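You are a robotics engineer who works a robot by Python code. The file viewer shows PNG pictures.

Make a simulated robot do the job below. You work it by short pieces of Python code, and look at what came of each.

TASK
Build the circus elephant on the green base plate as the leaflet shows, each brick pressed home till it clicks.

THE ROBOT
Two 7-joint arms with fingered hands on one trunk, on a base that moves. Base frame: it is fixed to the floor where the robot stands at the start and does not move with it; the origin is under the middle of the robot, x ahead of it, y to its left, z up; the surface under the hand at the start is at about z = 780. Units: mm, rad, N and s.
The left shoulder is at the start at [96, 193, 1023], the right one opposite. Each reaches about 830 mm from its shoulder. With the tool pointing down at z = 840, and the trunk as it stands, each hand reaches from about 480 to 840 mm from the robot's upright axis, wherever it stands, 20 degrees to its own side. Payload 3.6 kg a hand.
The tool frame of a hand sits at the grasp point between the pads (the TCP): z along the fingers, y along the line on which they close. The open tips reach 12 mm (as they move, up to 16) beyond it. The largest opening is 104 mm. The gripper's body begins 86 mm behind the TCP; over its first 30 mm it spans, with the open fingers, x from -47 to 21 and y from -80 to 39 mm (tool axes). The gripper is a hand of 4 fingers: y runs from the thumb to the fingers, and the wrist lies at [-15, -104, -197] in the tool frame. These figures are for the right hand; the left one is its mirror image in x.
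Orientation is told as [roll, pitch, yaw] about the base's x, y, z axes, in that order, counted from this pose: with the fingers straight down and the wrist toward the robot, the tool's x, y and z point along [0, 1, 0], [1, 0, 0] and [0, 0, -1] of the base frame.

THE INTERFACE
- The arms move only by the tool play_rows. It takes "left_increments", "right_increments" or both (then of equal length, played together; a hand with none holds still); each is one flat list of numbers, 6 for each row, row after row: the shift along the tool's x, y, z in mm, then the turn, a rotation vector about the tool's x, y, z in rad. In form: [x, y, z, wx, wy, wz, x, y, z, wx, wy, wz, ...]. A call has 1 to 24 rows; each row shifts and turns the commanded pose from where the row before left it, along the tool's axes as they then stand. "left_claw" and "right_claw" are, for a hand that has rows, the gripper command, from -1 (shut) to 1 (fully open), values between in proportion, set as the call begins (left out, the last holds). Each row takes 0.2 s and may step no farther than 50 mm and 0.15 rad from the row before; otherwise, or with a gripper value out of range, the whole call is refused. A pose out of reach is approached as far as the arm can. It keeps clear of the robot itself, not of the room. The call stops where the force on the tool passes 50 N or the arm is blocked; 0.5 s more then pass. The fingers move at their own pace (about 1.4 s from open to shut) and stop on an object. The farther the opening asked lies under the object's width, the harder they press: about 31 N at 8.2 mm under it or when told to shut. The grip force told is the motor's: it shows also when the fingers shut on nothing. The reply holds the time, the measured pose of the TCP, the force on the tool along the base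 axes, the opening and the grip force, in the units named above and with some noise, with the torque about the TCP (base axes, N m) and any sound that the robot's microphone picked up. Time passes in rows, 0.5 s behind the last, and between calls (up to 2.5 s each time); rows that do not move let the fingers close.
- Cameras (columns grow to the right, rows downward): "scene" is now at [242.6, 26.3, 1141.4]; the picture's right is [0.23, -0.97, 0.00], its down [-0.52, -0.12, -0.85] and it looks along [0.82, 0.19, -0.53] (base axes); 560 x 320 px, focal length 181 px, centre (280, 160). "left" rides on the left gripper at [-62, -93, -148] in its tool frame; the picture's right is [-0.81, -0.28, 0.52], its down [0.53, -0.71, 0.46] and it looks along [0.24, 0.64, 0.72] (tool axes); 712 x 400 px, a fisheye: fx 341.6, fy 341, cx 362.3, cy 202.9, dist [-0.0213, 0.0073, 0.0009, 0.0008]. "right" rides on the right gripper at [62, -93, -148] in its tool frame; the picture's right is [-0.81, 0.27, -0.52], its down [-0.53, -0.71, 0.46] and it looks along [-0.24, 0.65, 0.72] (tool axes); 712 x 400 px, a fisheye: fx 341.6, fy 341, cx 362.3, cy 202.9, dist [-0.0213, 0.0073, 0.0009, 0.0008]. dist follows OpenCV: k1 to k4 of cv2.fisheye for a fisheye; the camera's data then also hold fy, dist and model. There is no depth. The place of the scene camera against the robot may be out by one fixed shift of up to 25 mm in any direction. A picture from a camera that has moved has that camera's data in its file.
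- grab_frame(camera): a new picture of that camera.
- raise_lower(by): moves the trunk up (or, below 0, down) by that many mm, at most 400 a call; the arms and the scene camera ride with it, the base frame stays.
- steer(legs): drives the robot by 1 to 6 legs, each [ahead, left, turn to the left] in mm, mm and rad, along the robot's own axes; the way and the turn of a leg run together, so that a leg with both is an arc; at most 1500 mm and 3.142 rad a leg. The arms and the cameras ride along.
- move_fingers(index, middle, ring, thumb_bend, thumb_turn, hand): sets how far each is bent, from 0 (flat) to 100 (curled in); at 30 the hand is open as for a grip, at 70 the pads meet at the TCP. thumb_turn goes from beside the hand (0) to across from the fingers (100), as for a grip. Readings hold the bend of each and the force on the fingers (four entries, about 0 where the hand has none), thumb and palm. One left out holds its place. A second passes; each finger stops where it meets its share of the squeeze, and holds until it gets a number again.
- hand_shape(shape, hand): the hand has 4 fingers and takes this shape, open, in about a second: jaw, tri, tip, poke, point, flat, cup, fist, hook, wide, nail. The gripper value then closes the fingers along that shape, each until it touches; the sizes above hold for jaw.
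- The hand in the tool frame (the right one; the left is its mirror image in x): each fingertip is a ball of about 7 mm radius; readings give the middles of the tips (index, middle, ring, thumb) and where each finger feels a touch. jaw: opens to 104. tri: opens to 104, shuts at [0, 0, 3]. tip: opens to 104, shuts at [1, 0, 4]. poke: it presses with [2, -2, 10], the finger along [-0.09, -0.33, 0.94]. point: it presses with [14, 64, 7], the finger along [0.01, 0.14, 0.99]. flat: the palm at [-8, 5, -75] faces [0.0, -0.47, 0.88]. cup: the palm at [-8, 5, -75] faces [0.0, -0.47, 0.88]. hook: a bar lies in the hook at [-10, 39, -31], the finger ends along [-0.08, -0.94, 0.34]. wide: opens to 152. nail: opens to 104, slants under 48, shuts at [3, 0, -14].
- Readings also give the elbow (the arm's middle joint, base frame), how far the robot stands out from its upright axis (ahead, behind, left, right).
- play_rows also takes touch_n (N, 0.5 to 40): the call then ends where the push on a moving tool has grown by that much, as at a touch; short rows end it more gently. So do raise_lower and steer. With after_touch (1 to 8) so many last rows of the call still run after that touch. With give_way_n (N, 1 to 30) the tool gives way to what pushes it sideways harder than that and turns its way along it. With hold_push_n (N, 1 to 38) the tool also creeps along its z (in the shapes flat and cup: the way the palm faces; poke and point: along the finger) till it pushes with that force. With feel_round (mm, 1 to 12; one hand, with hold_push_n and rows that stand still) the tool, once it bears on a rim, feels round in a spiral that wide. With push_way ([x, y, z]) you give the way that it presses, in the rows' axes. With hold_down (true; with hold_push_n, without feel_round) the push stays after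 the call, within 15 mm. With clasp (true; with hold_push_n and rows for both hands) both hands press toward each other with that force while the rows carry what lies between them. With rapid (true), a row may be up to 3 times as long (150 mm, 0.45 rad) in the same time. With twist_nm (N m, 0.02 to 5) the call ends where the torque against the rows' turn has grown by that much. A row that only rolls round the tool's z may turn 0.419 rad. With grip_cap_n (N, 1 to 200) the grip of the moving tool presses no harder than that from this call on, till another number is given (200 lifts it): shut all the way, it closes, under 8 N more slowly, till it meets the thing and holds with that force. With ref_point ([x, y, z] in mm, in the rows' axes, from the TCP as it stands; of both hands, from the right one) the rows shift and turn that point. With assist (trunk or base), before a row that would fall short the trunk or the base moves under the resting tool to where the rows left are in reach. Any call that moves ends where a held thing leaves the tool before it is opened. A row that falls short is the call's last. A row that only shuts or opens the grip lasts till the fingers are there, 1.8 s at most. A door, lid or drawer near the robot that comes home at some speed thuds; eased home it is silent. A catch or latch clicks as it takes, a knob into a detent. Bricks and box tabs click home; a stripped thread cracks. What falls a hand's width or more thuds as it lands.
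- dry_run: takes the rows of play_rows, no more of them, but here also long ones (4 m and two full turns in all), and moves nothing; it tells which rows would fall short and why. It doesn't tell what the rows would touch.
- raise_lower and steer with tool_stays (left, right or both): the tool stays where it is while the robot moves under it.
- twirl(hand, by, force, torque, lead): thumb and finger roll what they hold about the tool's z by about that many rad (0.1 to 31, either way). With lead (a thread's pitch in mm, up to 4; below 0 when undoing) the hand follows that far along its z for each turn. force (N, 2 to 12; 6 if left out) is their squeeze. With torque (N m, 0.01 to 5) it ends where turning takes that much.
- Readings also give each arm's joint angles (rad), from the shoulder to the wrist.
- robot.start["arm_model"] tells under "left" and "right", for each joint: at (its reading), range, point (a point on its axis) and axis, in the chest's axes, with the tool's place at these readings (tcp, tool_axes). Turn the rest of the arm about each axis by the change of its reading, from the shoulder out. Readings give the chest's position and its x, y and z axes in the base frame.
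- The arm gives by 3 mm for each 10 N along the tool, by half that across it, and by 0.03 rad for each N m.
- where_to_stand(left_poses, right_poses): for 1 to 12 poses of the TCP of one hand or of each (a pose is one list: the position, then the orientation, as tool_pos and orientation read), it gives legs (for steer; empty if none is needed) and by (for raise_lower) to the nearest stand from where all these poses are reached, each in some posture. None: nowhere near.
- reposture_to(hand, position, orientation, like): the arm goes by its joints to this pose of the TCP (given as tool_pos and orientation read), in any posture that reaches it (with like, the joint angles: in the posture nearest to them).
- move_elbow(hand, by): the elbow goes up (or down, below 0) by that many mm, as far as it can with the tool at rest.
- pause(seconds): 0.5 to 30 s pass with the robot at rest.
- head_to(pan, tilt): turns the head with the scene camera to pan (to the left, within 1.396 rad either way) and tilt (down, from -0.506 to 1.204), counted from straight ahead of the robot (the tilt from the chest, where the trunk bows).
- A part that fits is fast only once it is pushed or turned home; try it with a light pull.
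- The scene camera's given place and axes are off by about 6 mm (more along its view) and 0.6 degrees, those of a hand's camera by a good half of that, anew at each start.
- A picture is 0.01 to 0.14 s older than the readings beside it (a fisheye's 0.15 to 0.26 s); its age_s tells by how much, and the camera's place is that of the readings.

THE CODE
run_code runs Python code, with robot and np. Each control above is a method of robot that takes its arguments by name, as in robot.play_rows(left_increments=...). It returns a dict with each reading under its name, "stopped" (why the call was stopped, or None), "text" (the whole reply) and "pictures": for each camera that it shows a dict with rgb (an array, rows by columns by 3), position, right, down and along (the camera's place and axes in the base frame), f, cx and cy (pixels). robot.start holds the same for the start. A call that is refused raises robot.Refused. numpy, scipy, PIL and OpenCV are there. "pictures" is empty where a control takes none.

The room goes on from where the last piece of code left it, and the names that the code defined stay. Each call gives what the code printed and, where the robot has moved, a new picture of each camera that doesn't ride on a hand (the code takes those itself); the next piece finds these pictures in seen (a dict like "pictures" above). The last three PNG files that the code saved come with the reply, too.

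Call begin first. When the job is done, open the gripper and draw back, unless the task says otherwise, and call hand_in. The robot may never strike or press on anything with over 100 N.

Request:
begin()

```text
The code runs in /workdir/runs/start0.
clock: 0.0
left_tool_pos: [439.4, 511.2, 977.6]
left_orientation: [-0.002, -0.001, 0.0]
left_wrist_force: [0.6, -0.3, 0.5]
left_moment: [-0.02, 0.01, 0.0]
left_width: 103.5
left_finger_force: 0.0
left_shape: jaw
left_bend: [30.0, 30.0, 30.0, 30.0, 97.0]
left_finger forces: [0.0, 0.0, 0.0, 0.0, 0.0, 0.0]
left_fingertips: [[-5.5, 58.0, 2.8], [11.1, 59.3, 3.1], [27.7, 60.4, -0.3], [-0.5, -58.5, 2.4]]
left_joint angles: [0.611, 1.391, 0.747, 1.71, 1.442, -1.651, 0.017]
left_elbow: [113.5, 503.9, 988.3]
right_tool_pos: [538.0, -222.8, 1034.0]
right_orientation: [0.0, -0.001, -0.001]
right_wrist_force: [0.7, 0.5, 0.8]
right_moment: [0.0, -0.01, 0.01]
right_width: 103.7
right_finger_force: 0.1
right_shape: jaw
right_bend: [30.0, 30.0, 30.0, 30.0, 97.0]
right_finger forces: [0.0, 0.1, 0.0, 0.1, 0.0, 0.0]
right_fingertips: [[6.3, 57.8, 3.3], [-11.5, 59.2, 3.9], [-28.0, 59.1, -0.3], [-0.4, -59.9, 2.0]]
right_joint angles: [2.142, 0.834, -0.735, 1.89, -1.951, 1.939, -2.356]
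right_elbow: [322.6, -409.1, 1024.8]
trunk travel left (down, up): [-250.0, 286.0]
robot x, y, heading: [2.7, 1.7, -0.002]
stands out: [615.0, 292.0, 589.0, 490.0]
chest position: [79.9, 0.9, 1035.4]
chest axes: [[0.8012, 0.0, -0.5984], [0.0, 1.0, 0.0], [0.5984, 0.0, 0.8012]]
head pan, tilt: [0.23, 0.564]
at 0 s; pictures: scene
```

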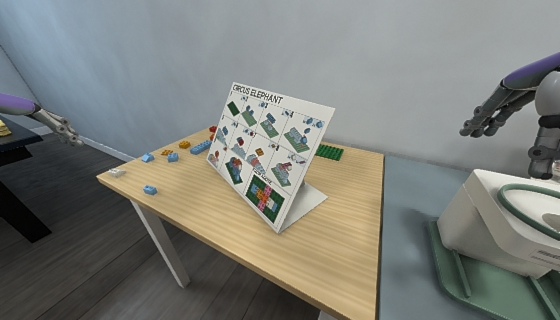

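```python
from PIL import Image
import cv2, json
def sv(p,name,sc=1):
    im=Image.fromarray(p['rgb'])
    if sc!=1: im=im.resize((int(im.width*sc),int(im.height*sc)),Image.LANCZOS)
    im.save(name)
for k,v in robot.start.items():
    if k not in('pictures','text'): print(k,v)
P={}
for c in ['scene','left','right']:
    r=robot.grab_frame(camera=c)
    print(r.keys())
    P[c]=r['pictures'][c]
    print({k:v for k,v in P[c].items() if k!='rgb'})
    sv(P[c],c+'.png',2 if c!='scene' else 3)
```

```text
stopped None
clock 0.0
left_tool_pos [439.4, 511.2, 977.6]
left_orientation [-0.002, -0.001, 0.0]
left_wrist_force [0.6, -0.3, 0.5]
left_moment [-0.02, 0.01, 0.0]
left_width 103.5
left_finger_force 0.0
left_shape jaw
left_bend [30.0, 30.0, 30.0, 30.0, 97.0]
left_finger forces [0.0, 0.0, 0.0, 0.0, 0.0, 0.0]
left_fingertips [[-5.5, 58.0, 2.8], [11.1, 59.3, 3.1], [27.7, 60.4, -0.3], [-0.5, -58.5, 2.4]]
left_joint angles [0.611, 1.391, 0.747, 1.71, 1.442, -1.651, 0.017]
left_elbow [113.5, 503.9, 988.3]
right_tool_pos [538.0, -222.8, 1034.0]
right_orientation [0.0, -0.001, -0.001]
right_wrist_force [0.7, 0.5, 0.8]
right_moment [0.0, -0.01, 0.01]
right_width 103.7
right_finger_force 0.1
right_shape jaw
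right_bend [30.0, 30.0, 30.0, 30.0, 97.0]
right_finger forces [0.0, 0.1, 0.0, 0.1, 0.0, 0.0]
right_fingertips [[6.3, 57.8, 3.3], [-11.5, 59.2, 3.9], [-28.0, 59.1, -0.3], [-0.4, -59.9, 2.0]]
right_joint angles [2.142, 0.834, -0.735, 1.89, -1.951, 1.939, -2.356]
right_elbow [322.6, -409.1, 1024.8]
trunk travel left (down, up) [-250.0, 286.0]
robot x, y, heading [2.7, 1.7, -0.002]
stands out [615.0, 292.0, 589.0, 490.0]
chest position [79.9, 0.9, 1035.4]
chest axes [[0.8012, 0.0, -0.5984], [0.0, 1.0, 0.0], [0.5984, 0.0, 0.8012]]
head pan, tilt [0.23, 0.564]
arm_model {'left': {'at': [0.61121, 1.39173, 0.74648, 1.7106, 1.44112, -1.65143, 0.01745], 'range': [[-1.15192, 2.96706], [-0.40143, 2.56563], [-2.56563, 2.56563], [0.03491, 2.51327], [-2.86234, 2.86234], [-2.00713, 2.00713], [-3.00197, 3.00197]], 'point': [[20.0, 124.6, 0.0], [20.0, 192.6, 0.0], [29.6, 284.7, -13.6], [58.2, 503.1, -17.3], [80.6, 530.5, 72.7], [120.1, 527.0, 264.5], [172.9, 527.0, 249.1]], 'axis': [[0.0, -1.0, 0.0], [0.8189, 0.0, 0.5739], [-0.1022, -0.984, 0.1458], [0.9706, -0.1307, -0.2019], [-0.2014, 0.0174, -0.9794], [-0.0049, -0.9998, -0.0167], [-0.9601, 0.0, 0.2797]], 'slides': [False, False, False, False, False, False, False], 'tcp': [321.8, 512.1, 169.0], 'tool_axes': [[0.0, 1.0, 0.0], [0.8012, 0.0, 0.5985], [0.5985, 0.0, -0.8012]]}, 'right': {'at': [2.14169, 0.83479, -0.73478, 1.88932, -1.95058, 1.93819, -2.35672], 'range': [[-1.15192, 2.96706], [-0.40143, 2.56563], [-2.56563, 2.56563], [0.03491, 2.51327], [-2.86234, 2.86234], [-2.00713, 2.00713], [-3.00197, 3.00197]], 'point': [[20.0, -124.6, 0.0], [20.0, -192.6, 0.0], [72.9, -262.0, 34.0], [196.7, -410.7, 139.2], [197.7, -366.4, 225.1], [166.3, -237.2, 368.9], [219.1, -237.2, 353.5]], 'axis': [[0.0, -1.0, 0.0], [0.5404, 0.0, -0.8414], [0.5649,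 -0.7412, 0.3628], [-0.825, -0.4981, 0.267], [-0.1606, 0.6596, 0.7343], [-0.1974, 0.7074, -0.6787], [0.9602, 0.0, -0.2793]], 'slides': [False, False, False, False, False, False, False], 'tcp': [368.1, -222.2, 273.5], 'tool_axes': [[0.0, 1.0, -0.0001], [0.8009, 0.0, 0.5988], [0.5988, 0.0, -0.8009]]}}
dict_keys(['stopped', 'text', 'taken', 'pictures'])
{'position': array([ 242.6,   26.3, 1141.4]), 'right': array([ 0.2277, -0.9737,  0.    ]), 'down': array([-0.5203, -0.1217, -0.8452]), 'along': array([ 0.823 ,  0.1924, -0.5344]), 'f': 181.4, 'cx': 280.0, 'cy': 160.0, 'age_s': 0.026}
dict_keys(['stopped', 'text', 'taken', 'pictures'])
{'position': array([ 346.9,  452.1, 1122.7]), 'right': array([-0.2745, -0.8104, -0.5176]), 'down': array([-0.713 ,  0.5327, -0.4558]), 'along': array([ 0.6451,  0.244 , -0.7241]), 'f': 341.6, 'cx': 362.3, 'cy': 202.9, 'fy': 341.0, 'dist': array([-0.0213,  0.0073,  0.0009,  0.0008]), 'model': 'fisheye', 'age_s': 0.224}
dict_keys(['stopped', 'text', 'taken', 'pictures'])
{'position': array([ 446.3, -161.6, 1180.5]), 'right': array([ 0.2745, -0.8105,  0.5174]), 'down': array([-0.7134, -0.5324, -0.4555]), 'along': array([ 0.6446, -0.2441, -0.7244]), 'f': 341.6, 'cx': 362.3, 'cy': 202.9, 'fy': 341.0, 'dist': array([-0.0213,  0.0073,  0.0009,  0.0008]), 'model': 'fisheye', 'age_s': 0.226}
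at 0 s; pictures: scene.png, left.png, right.png
```

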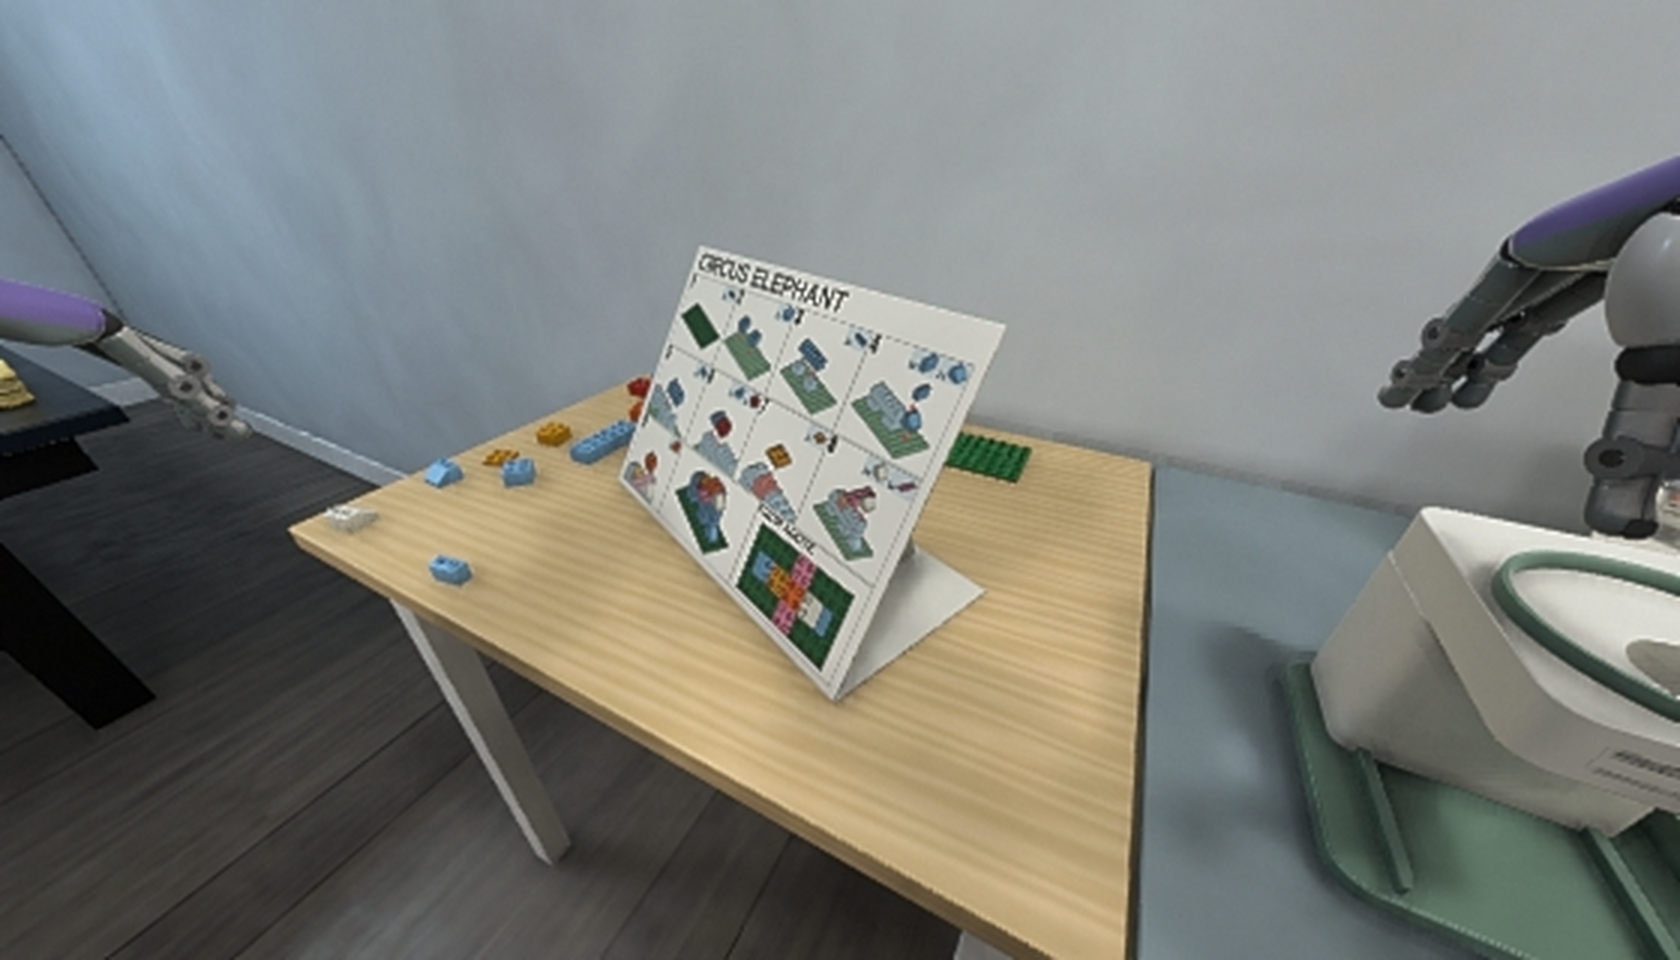

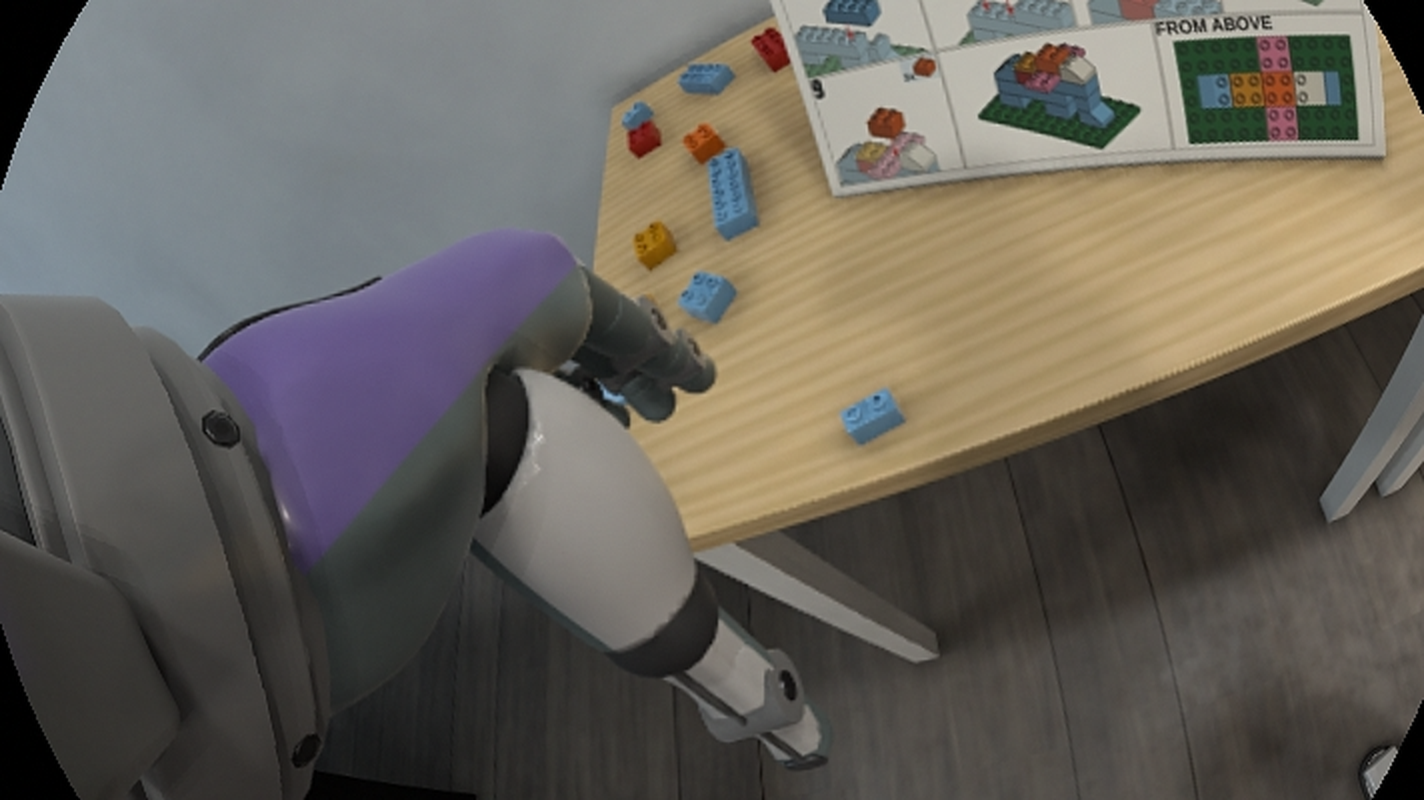

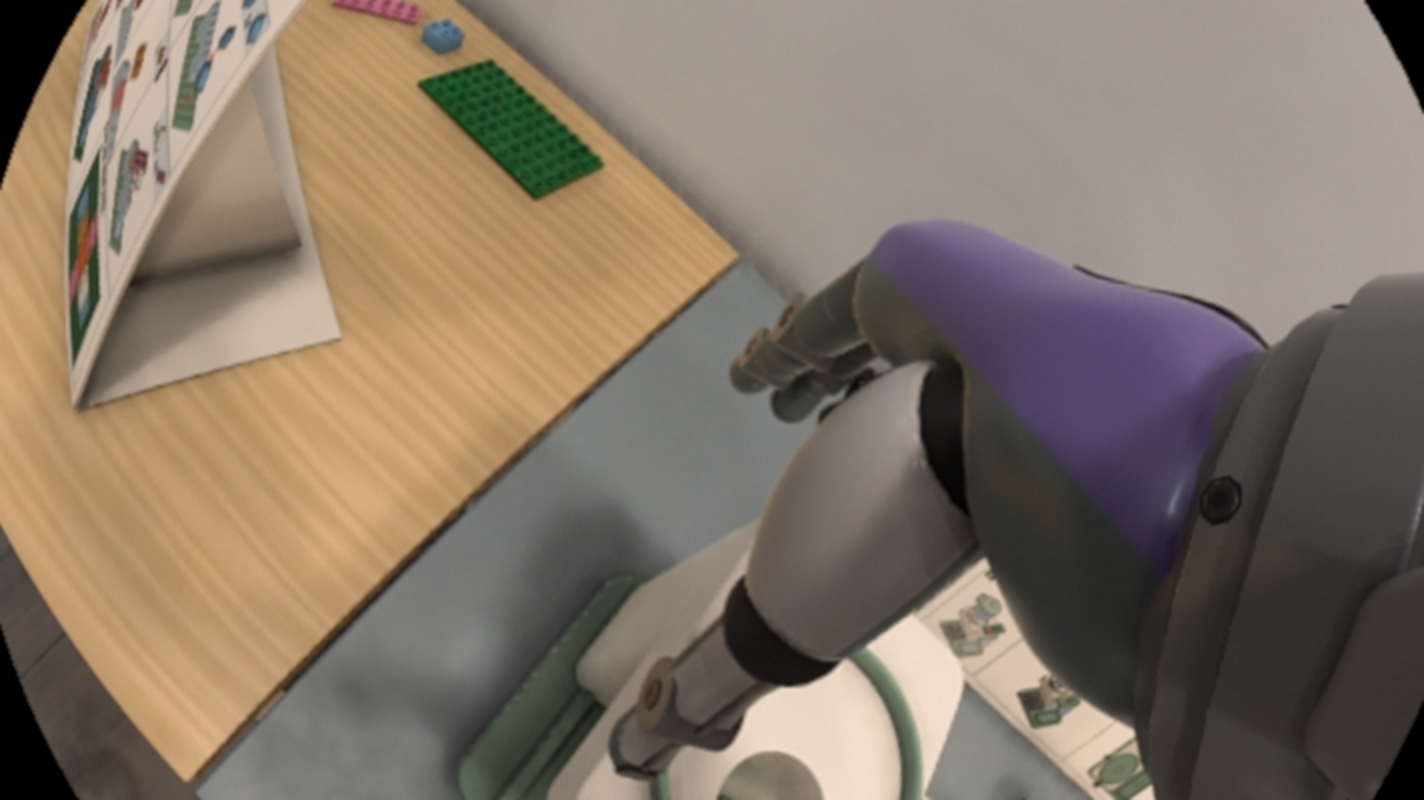

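```python
from scipy.spatial.transform import Rotation as Rot
import time
np.set_printoptions(precision=1,suppress=True,linewidth=160)
R0=np.array([[0,1,0],[1,0,0],[0,0,-1.]]).T
def o2R(o): return Rot.from_euler('xyz',o).as_matrix()@R0
def R2o(R): return Rot.from_matrix(R@R0.T).as_euler('xyz')
def camR(p): 
    M=np.array([p['right'],p['down'],p['along']]).T
    return M
def ray(p,u,v):
    x=(u-p['cx'])/p['f']; y=(v-p['cy'])/p.get('fy',p['f'])
    if p.get('model')=='fisheye':
        td=np.hypot(x,y); th=td; k=p['dist']
        for i in range(10):
            th=td/(1+k[0]*th**2+k[1]*th**4+k[2]*th**6+k[3]*th**8)
        s=np.sin(th)/max(td,1e-9)
        d=np.array([x*s,y*s,np.cos(th)])
    else:
        d=np.array([x,y,1.]); d/=np.linalg.norm(d)
    return camR(p)@d
def proj(p,X):
    X=np.asarray(X,float)
    d=(X-p['position'])@camR(p)
    x,y,z=d[...,0],d[...,1],d[...,2]
    if p.get('model')=='fisheye':
        r=np.hypot(x,y); th=np.arctan2(r,z); k=p['dist']
        td=th*(1+k[0]*th**2+k[1]*th**4+k[2]*th**6+k[3]*th**8)
        s=td/np.maximum(r,1e-9)
        return np.stack([p['cx']+p['f']*x*s,p['cy']+p['fy']*y*s],-1)
    return np.stack([p['cx']+p['f']*x/z,p['cy']+p['f']*y/z],-1)
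def onz(p,u,v,z):
    d=ray(p,u,v); t=(z-p['position'][2])/d[2]
    return p['position']+t*d
def tri(obs):
    A=np.zeros((3,3));b=np.zeros(3)
    for p,u,v in obs:
        d=ray(p,u,v); M=np.eye(3)-np.outer(d,d); A+=M; b+=M@p['position']
    X=np.linalg.solve(A,b)
    return X,[np.round(proj(p,X)-[u,v],1) for p,u,v in obs]
S=P['scene'];L=P['left'];Rr=P['right']
for n,(u,v) in dict(tabFL=(292,528),tabBR=(1152,464),tabFR=(1130,960),leafL=(622,482),leafR=(836,700),leafback=(985,593),plateR=(1018,482),plateBR=(1031,449),b12=(450,575),white=(350,520)).items():
    print(n,onz(S,u/3,v/3,780))
for n,(u,v) in dict(tabFR=(192,780),tabBR=(738,260),leafR=(78,406),leafback=(340,338),p1=(420,86),p2=(492,62),p3=(602,165),p4=(536,198)).items():
    print(n,onz(Rr,u/2,v/2,780))
for n,(u,v) in dict(tabBL=(614,108),leafL=(836,194),leafR=(1384,156),b12=(872,420)).items():
    print(n,onz(L,u/2,v/2,780))
print(tri([(S,836/3,700/3),(Rr,39,203),(L,692,78)]))
print(tri([(S,700/3,247/3),(S,700/3,247/3+0.1)]) if 0 else '')
```

```text
tabFL [567.7 716.  780. ]
tabBR [ 929.8 -230.6  780. ]
tabFR [379.7 -96.2 780. ]
leafL [733.3 417.6 780. ]
leafR [494.6  88.3 780. ]
leafback [637.5 -20.7 780. ]
plateR [844.7 -58.8 780. ]
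plateBR [935.7 -79.5 780. ]
b12 [544.1 486.8 780. ]
white [593.8 668.6 780. ]
tabFR [382.7 -98.4 780. ]
tabBR [ 970.5 -255.7  780. ]
leafR [515.9  87.5 780. ]
leafback [665.7 -28.5 780. ]
p1 [927.7  94.9 780. ]
p2 [1021.7   70.9  780. ]
p3 [973.8 -94.6 780. ]
p4 [883.4 -69.9 780. ]
tabBL [1193.4  562.1  780. ]
leafL [775.  417.4 780. ]
leafR [518.   80.4 780. ]
b12 [577.3 483.4 780. ]
(array([510.8,  87.4, 778.4]), [array([ 2. , -5.4]), array([-2. ,  3.7]), array([1.2, 6.1])])

at 0 s; pictures: none, as the robot has not moved
```

```python
ims=[];SC=[]
for pan,tilt in [(1.3,0.5),(0.7,0.5),(-0.8,0.5),(0.0,1.15)]:
    r=robot.head_to(pan=pan,tilt=tilt)
    p=robot.grab_frame(camera='scene')['pictures']['scene']; SC.append(p); ims.append(p['rgb'])
print(r['text'])
im=np.vstack([np.hstack(ims[:2]),np.hstack(ims[2:])])
Image.fromarray(im).resize((1680,960),Image.LANCZOS).save('a.png')
r=robot.head_to(pan=0.3,tilt=0.5)
```

```text
clock: 6.6
left_tool_pos: [439.4, 511.2, 977.6]
left_orientation: [-0.002, -0.001, 0.0]
left_wrist_force: [-0.4, -0.5, -0.2]
left_moment: [0.01, -0.01, -0.03]
left_width: 103.5
left_finger_force: 0.1
left_shape: jaw
left_bend: [30.0, 30.0, 30.0, 30.0, 97.0]
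left_finger forces: [0.0, 0.0, 0.0, 0.1, 0.1, 0.1]
left_fingertips: [[-5.5, 58.0, 2.8], [11.1, 59.3, 3.1], [27.7, 60.4, -0.3], [-0.5, -58.5, 2.4]]
left_joint angles: [0.611, 1.391, 0.747, 1.71, 1.442, -1.651, 0.017]
left_elbow: [113.5, 503.9, 988.3]
right_tool_pos: [538.0, -222.8, 1034.0]
right_orientation: [0.0, -0.001, -0.001]
right_wrist_force: [-1.1, 0.0, 0.4]
right_moment: [0.03, 0.03, -0.02]
right_width: 103.7
right_finger_force: 0.1
right_shape: jaw
right_bend: [30.0, 30.0, 30.0, 30.0, 97.0]
right_finger forces: [0.0, 0.0, 0.1, 0.0, 0.1, 0.1]
right_fingertips: [[6.3, 57.8, 3.3], [-11.5, 59.2, 3.9], [-28.0, 59.1, -0.3], [-0.4, -59.9, 2.0]]
right_joint angles: [2.142, 0.834, -0.735, 1.89, -1.951, 1.939, -2.356]
right_elbow: [322.6, -409.1, 1024.8]
trunk travel left (down, up): [-250.0, 286.0]
robot x, y, heading: [2.7, 1.7, -0.002]
stands out: [615.0, 292.0, 589.0, 490.0]
chest position: [79.9, 0.9, 1035.4]
chest axes: [[0.8012, 0.0, -0.5984], [0.0, 1.0, 0.0], [0.5984, 0.0, 0.8012]]
head pan, tilt: [-0.002, 1.15]
at 8 s; pictures: scene, a.png
```

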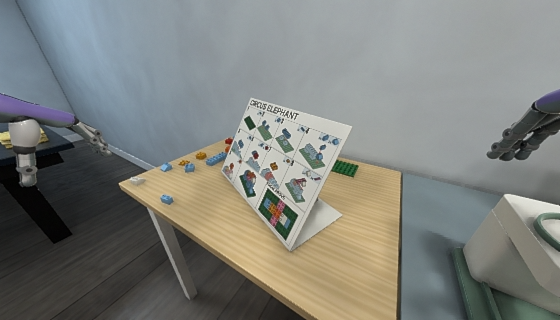

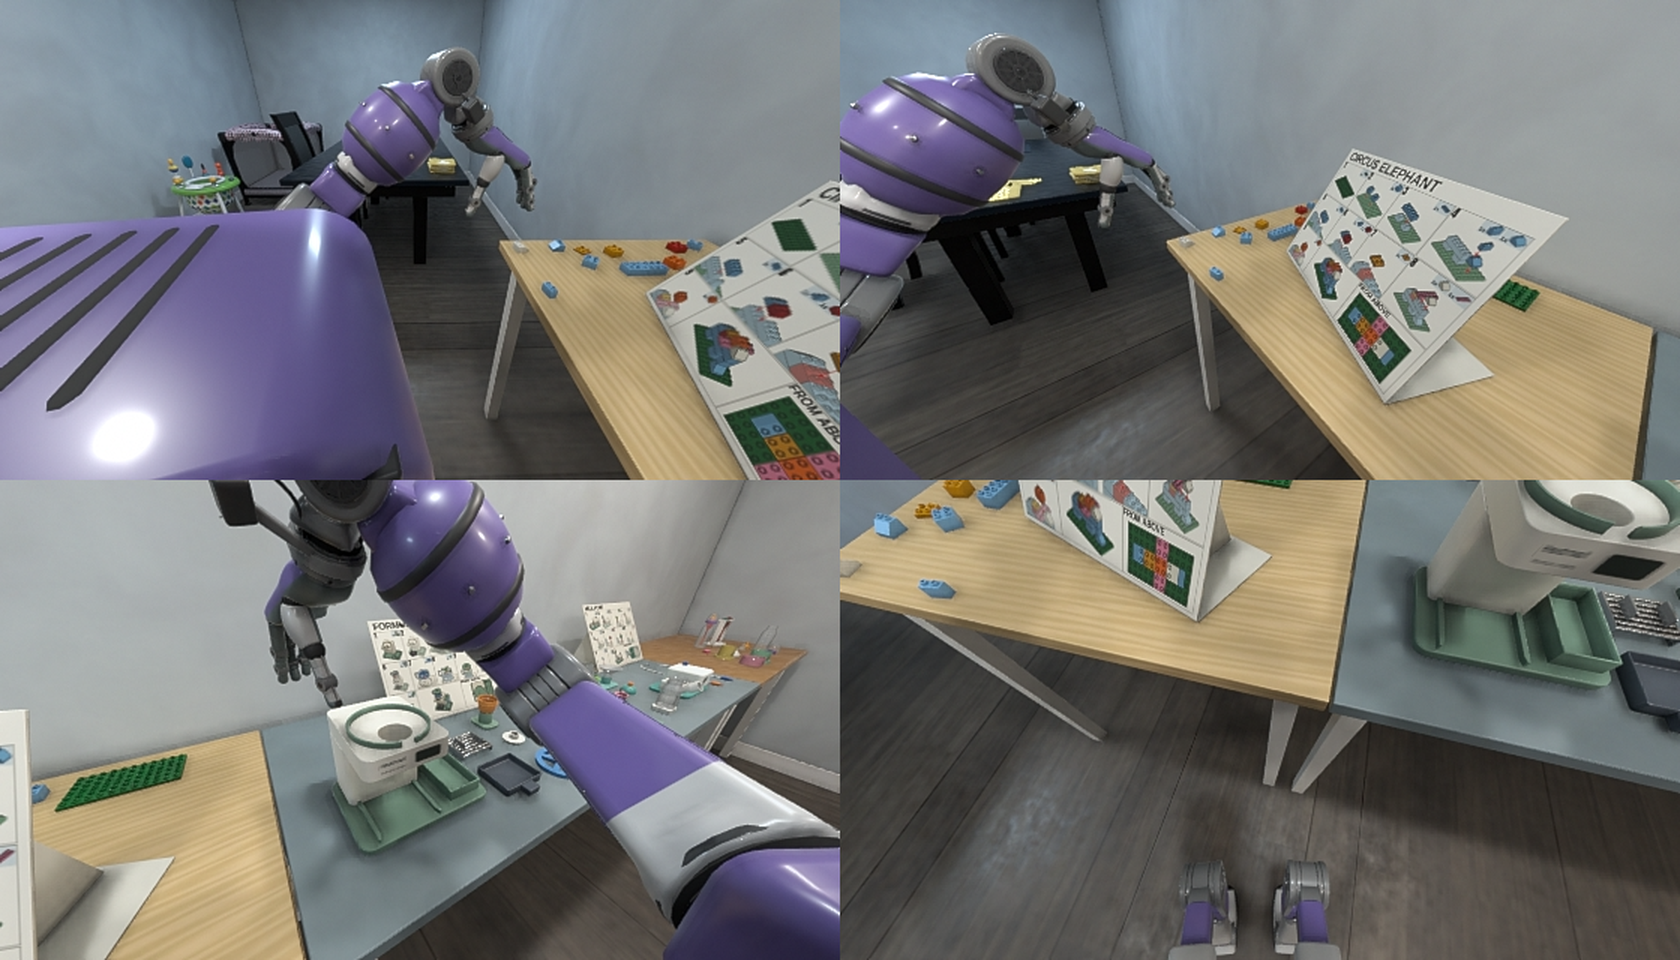

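```python
ST={}
def upd(r):
    for k,v in r.items():
        if k not in ('pictures',): ST[k]=v
    return r
upd(r)
def pose(h): return np.array(ST[h+'_tool_pos'],float), o2R(ST[h+'_orientation'])
def mkrows(p0,R0_,p1,R1,step=40,astep=0.13,n=None):
    rv=Rot.from_matrix(R0_.T@R1).as_rotvec()
    if n is None: n=max(1,int(np.ceil(max(np.linalg.norm(p1-p0)/step,np.linalg.norm(rv)/astep))))
    rows=[];R=R0_.copy()
    for i in range(n):
        rows.append(np.r_[R.T@((p1-p0)/n),rv/n]); R=R@Rot.from_rotvec(rv/n).as_matrix()
    return rows
def flat(rows): return [float(x) for r in rows for x in r]
def brief(h):
    print(h,'pos',ST[h+'_tool_pos'],'ori',ST[h+'_orientation'],'F',ST[h+'_wrist_force'],'w',ST[h+'_width'],'grip',ST[h+'_finger_force'],'stop',ST.get('stopped'),'t',ST['clock'])
def goto(h,p=None,o=None,R=None,step=40,astep=0.13,claw=None,v=True,**kw):
    p0,Ra=pose(h)
    p=p0 if p is None else np.array(p,float)
    if R is None: R=Ra if o is None else o2R(o)
    rows=mkrows(p0,Ra,p,R,step,astep)
    for i in range(0,len(rows),24):
        a={h+'_increments':flat(rows[i:i+24])}
        if claw is not None: a[h+'_claw']=claw
        r=upd(robot.play_rows(**a,**kw))
        if r['stopped']: break
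    if v: brief(h)
    return r
def dry(h,p,o=None,R=None):
    p0,Ra=pose(h)
    if R is None: R=Ra if o is None else o2R(o)
    rows=mkrows(p0,Ra,np.array(p,float),R,n=12)
    return robot.dry_run(**{h+'_increments':flat(rows)})['text']
def grab(c): return robot.grab_frame(camera=c)['pictures'][c]
A_=np.array([515,85,780.]);B_=np.array([770,417,780.]);e=(B_-A_)/np.linalg.norm(B_-A_)
S2=dict(S); 
for nm,(u,v),Q in [('TL',(700,247),B_),('TR',(1005,324),A_)]:
    d=ray(S,u/3,v/3); o=S['position']+[20,0,5]; t=(Q-o)@e/(d@e); print(nm,o+t*d)
print(dry('left',[480,430,1000],o=[0,-0.5,-0.9]))
```

```text
TL [ 877.3  334.5 1039. ]
TR [ 622.     2.9 1045.6]
every row is in reach
left fingertips at the last pose, as now bent (base frame): [[507.0, 386.0, 1025.0], [521.0, 395.0, 1024.0], [534.0, 407.0, 1028.0], [448.0, 471.0, 970.0]]
at 8 s; pictures: scene
```

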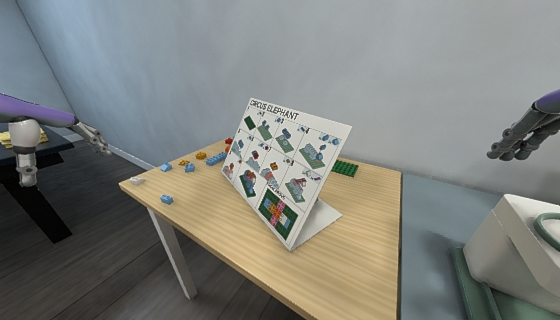

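```python
CAM={}
for h in ['left','right']:
    p=grab(h); t,R=pose(h)
    CAM[h]=dict(p=R.T@(p['position']-t),R=R.T@camR(p),proto={k:v for k,v in p.items() if k!='rgb'})
    print(h,CAM[h]['p']); print(np.round(CAM[h]['R'].T,3).tolist())
def camat(h,t,R):
    p=dict(CAM[h]['proto']); M=R@CAM[h]['R']
    p.update(position=t+R@CAM[h]['p'],right=M[:,0],down=M[:,1],along=M[:,2]); return p
def viewpose(h,target,d,dist,uv,onom):
    R=o2R(onom); d=np.array(d,float); d/=np.linalg.norm(d)
    a=ray(camat(h,np.zeros(3),R),*uv); a/=np.linalg.norm(a)
    ax=np.cross(a,d); ang=np.arctan2(np.linalg.norm(ax),a@d)
    R=Rot.from_rotvec(ax/np.linalg.norm(ax)*ang).as_matrix()@R
    t=np.array(target)-d*dist-R@CAM[h]['p']
    return t,R
LF=dict(BL=np.array([770,417,780.]),BR=np.array([515,85,780.]),TL=np.array([877,335,1042.]),TR=np.array([622,3,1042.]))
lx=(LF['BR']-LF['BL']);lx/=np.linalg.norm(lx); ly=LF['BL']-LF['TL']; ly/=np.linalg.norm(ly); ln=np.cross(ly,lx); print(ln*100)
def lpt(a,b): return LF['TL']+a*lx+b*ly
def handpts(h):
    s=1 if h=='right' else -1
    return np.array([[s*x,y,z] for x in(-47,24) for y in(-68,74) for z in(-129,11)])
t,R=viewpose('left',lpt(210,148),-ln,330,(520,170),[0,-0.4,-0.3])
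print(t,np.round(R2o(R),2).tolist()); W=t+handpts('left')@R.T; print((W-LF['TL'])@ln,W[:,2]); print(dry('left',t,R=R))
```

```text
left [ -59.4  -92.4 -145.1]
[[-0.809, -0.275, 0.519], [0.534, -0.713, 0.454], [0.245, 0.644, 0.724]]
right [  61.1  -91.5 -146.6]
[[-0.81, 0.276, -0.517], [-0.533, -0.713, 0.455], [-0.244, 0.644, 0.725]]
[-70.5  54.2  45.8]
[622.6 379.  975.3] [-0.09, -0.51, -0.35]
[324.5 207.8 251.1 134.3 310.8 194.1 237.4 120.6] [1050.5  928.8 1119.6  997.9 1056.3  934.6 1125.5 1003.7]
every row is in reach
left fingertips at the last pose, as now bent (base frame): [[669.0, 357.0, 1001.0], [677.0, 372.0, 999.0], [682.0, 388.0, 1001.0], [575.0, 397.0, 944.0]]
at 8 s; pictures: scene
```

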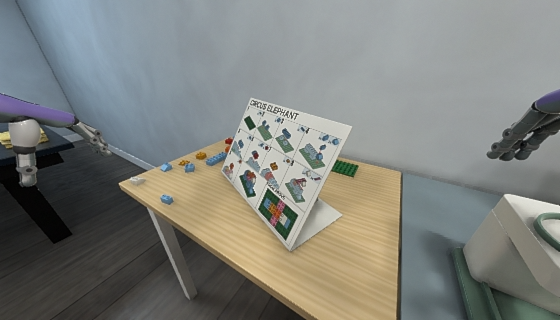

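```python
goto('left',t,R=R)
upd(robot.pause(seconds=0.5))
p=grab('left'); sv(p,'a.png',2)
def rect(p,O,ex,ey,w,h,s=3,interp=cv2.INTER_CUBIC):
    a,b=np.meshgrid((np.arange(int(w*s))+0.5)/s,(np.arange(int(h*s))+0.5)/s)
    X=np.asarray(O,float)+a[...,None]*ex+b[...,None]*ey
    uv=proj(p,X).astype(np.float32)
    return cv2.remap(p['rgb'],uv[...,0]-0.5,uv[...,1]-0.5,interp)
Image.fromarray(rect(p,lpt(-20,-20),lx,ly,460,340,3.5)).save('b.png')
LP=[p]
```

```text
left pos [622.5, 379.7, 973.9] ori [-0.093, -0.505, -0.348] F [0.0, 0.0, 0.1] w 103.9 grip 0.1 stop None t 9.9
at 10 s; pictures: scene, a.png, b.png
```

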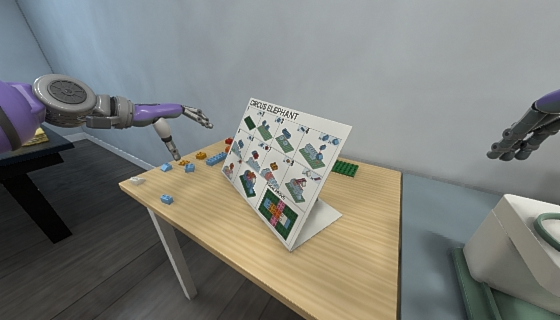

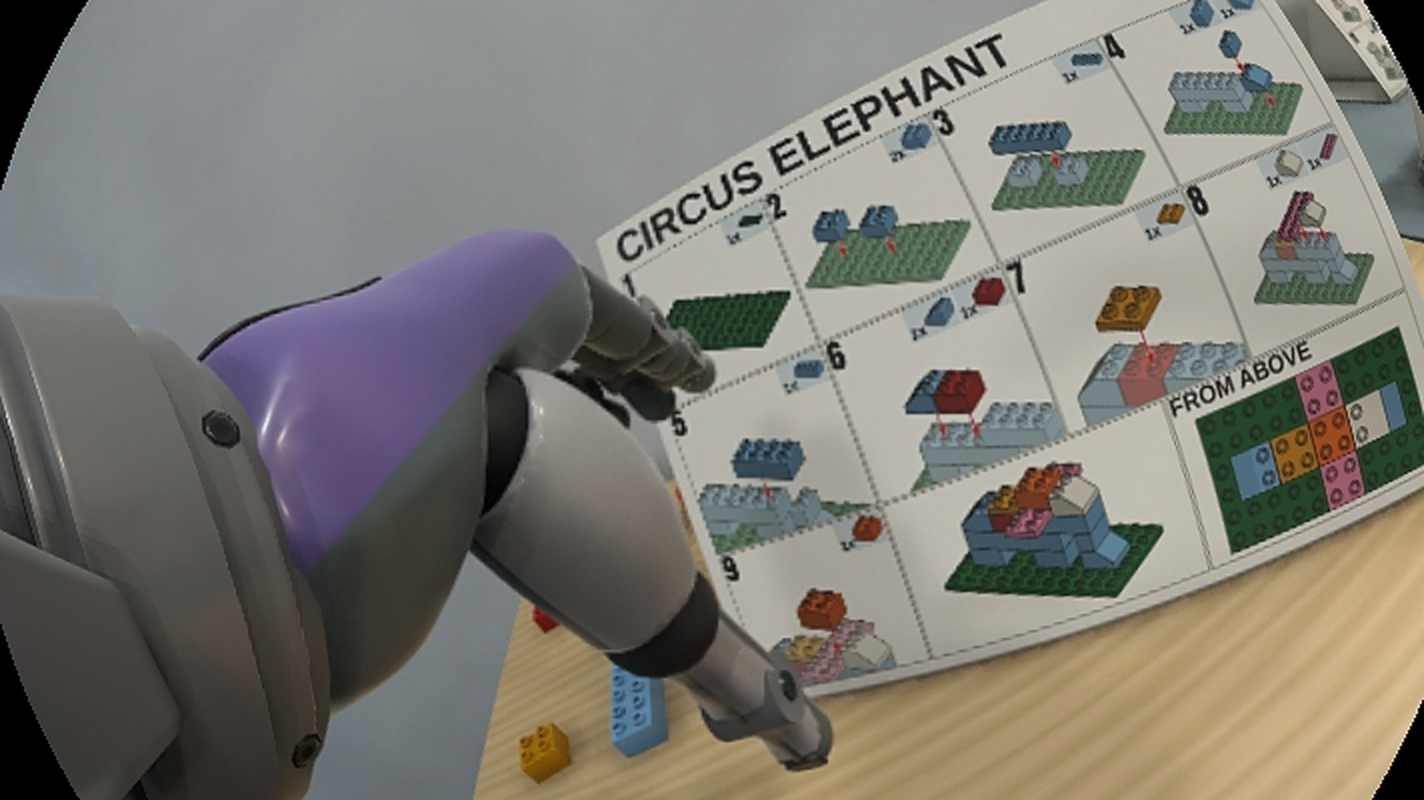

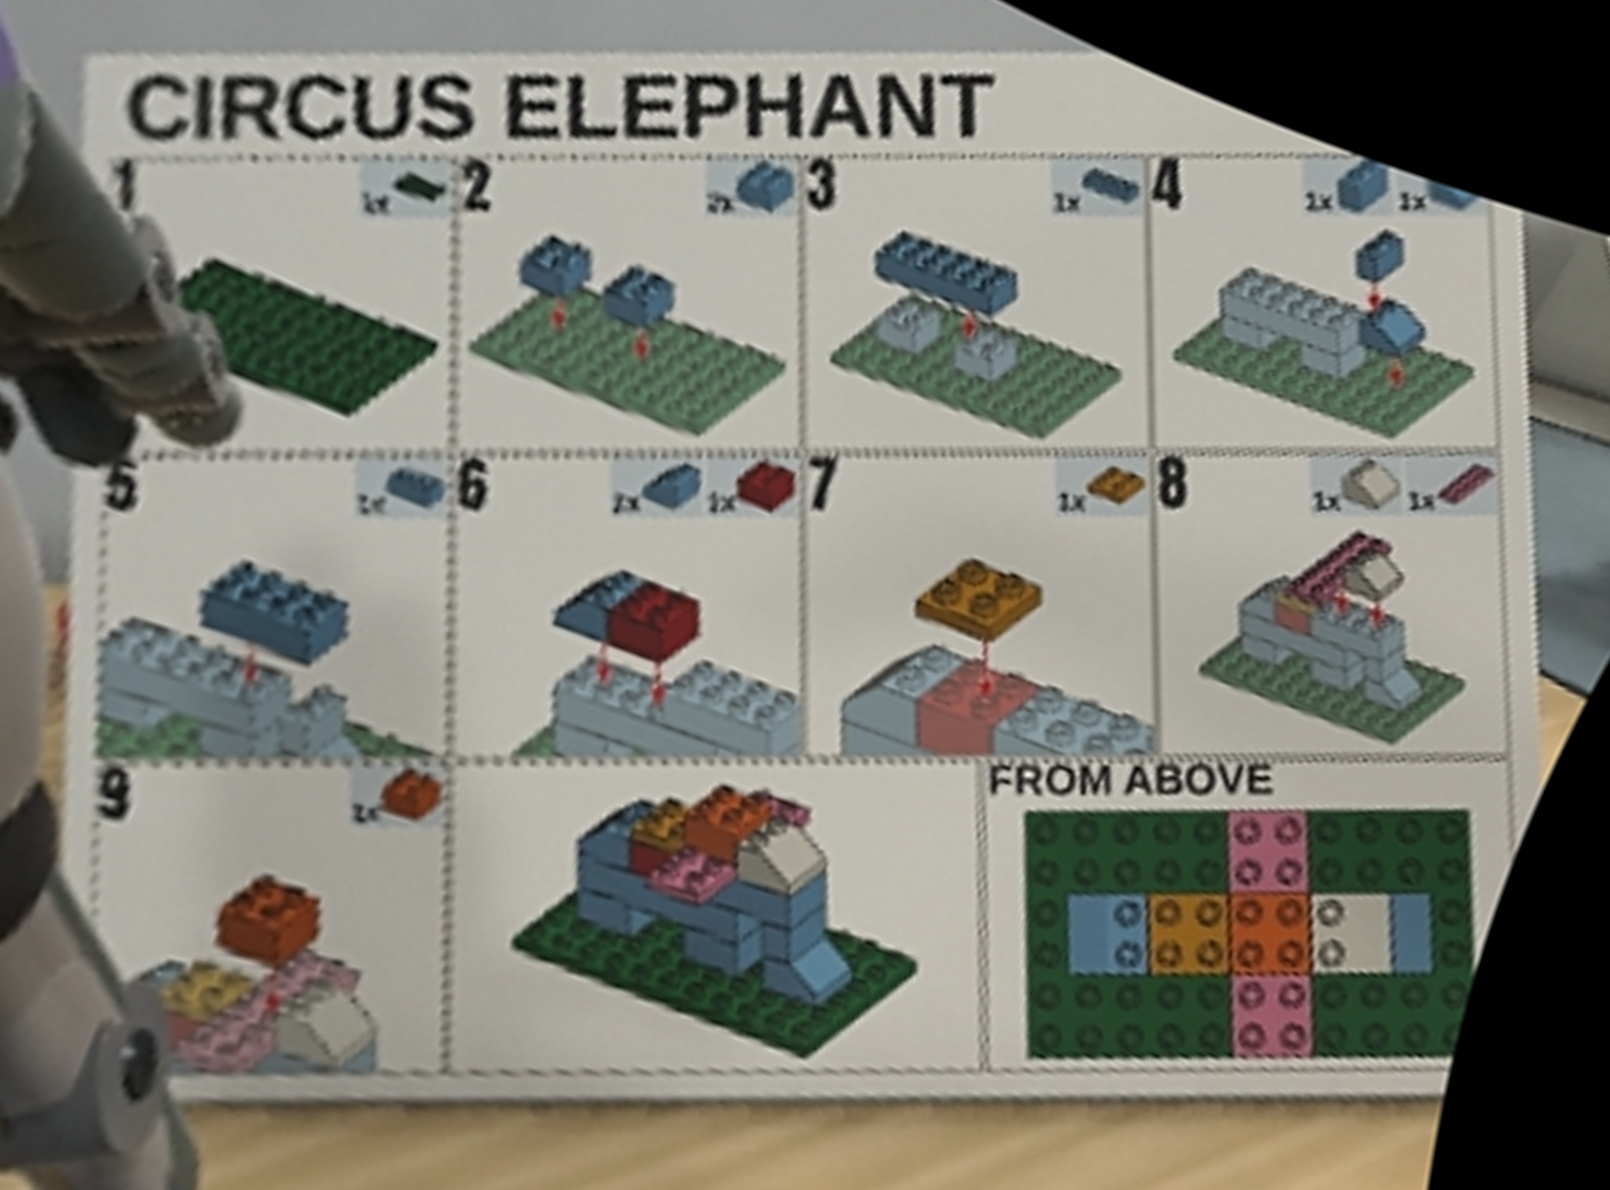

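```python
def leafview(a,b,dist,uv=(540,190),onom=[0,-0.4,-0.3]):
    t,R=viewpose('left',lpt(a,b),-ln,dist,uv,onom)
    W=t+handpts('left')@R.T; cl=((W-LF['TL'])@ln).min(); print('clear',cl,W[:,2].min())
    assert cl>25 and W[:,2].min()>830
    goto('left',t,R=R); upd(robot.pause(seconds=0.5)); p=grab('left'); LP.append(p); return p
p=leafview(160,100,245); Image.fromarray(rect(p,lpt(0,15),lx,ly,320,190,5)).save('a.png')
p=leafview(320,100,245); Image.fromarray(rect(p,lpt(190,15),lx,ly,230,190,6)).save('b.png')
p=leafview(270,200,245); Image.fromarray(rect(p,lpt(100,105),lx,ly,320,195,5)).save('c.png')
```

```text
clear 42.487973248499365 939.1252712808581
left pos [736.6, 360.1, 992.6] ori [-0.11, -0.578, -0.308] F [0.4, -0.1, -0.1] w 103.9 grip 0.0 stop None t 11.5
clear 42.48797324849941 939.1252712808581
left pos [637.5, 235.6, 987.1] ori [-0.11, -0.585, -0.304] F [0.5, 1.0, 0.8] w 103.9 grip 0.0 stop None t 13.5
clear 42.487973248499266 850.2053838846293
left pos [630.8, 303.4, 902.3] ori [-0.11, -0.576, -0.304] F [0.3, 0.0, 0.2] w 103.9 grip 0.1 stop None t 15.1
at 16 s; pictures: scene, a.png, b.png, c.png
```

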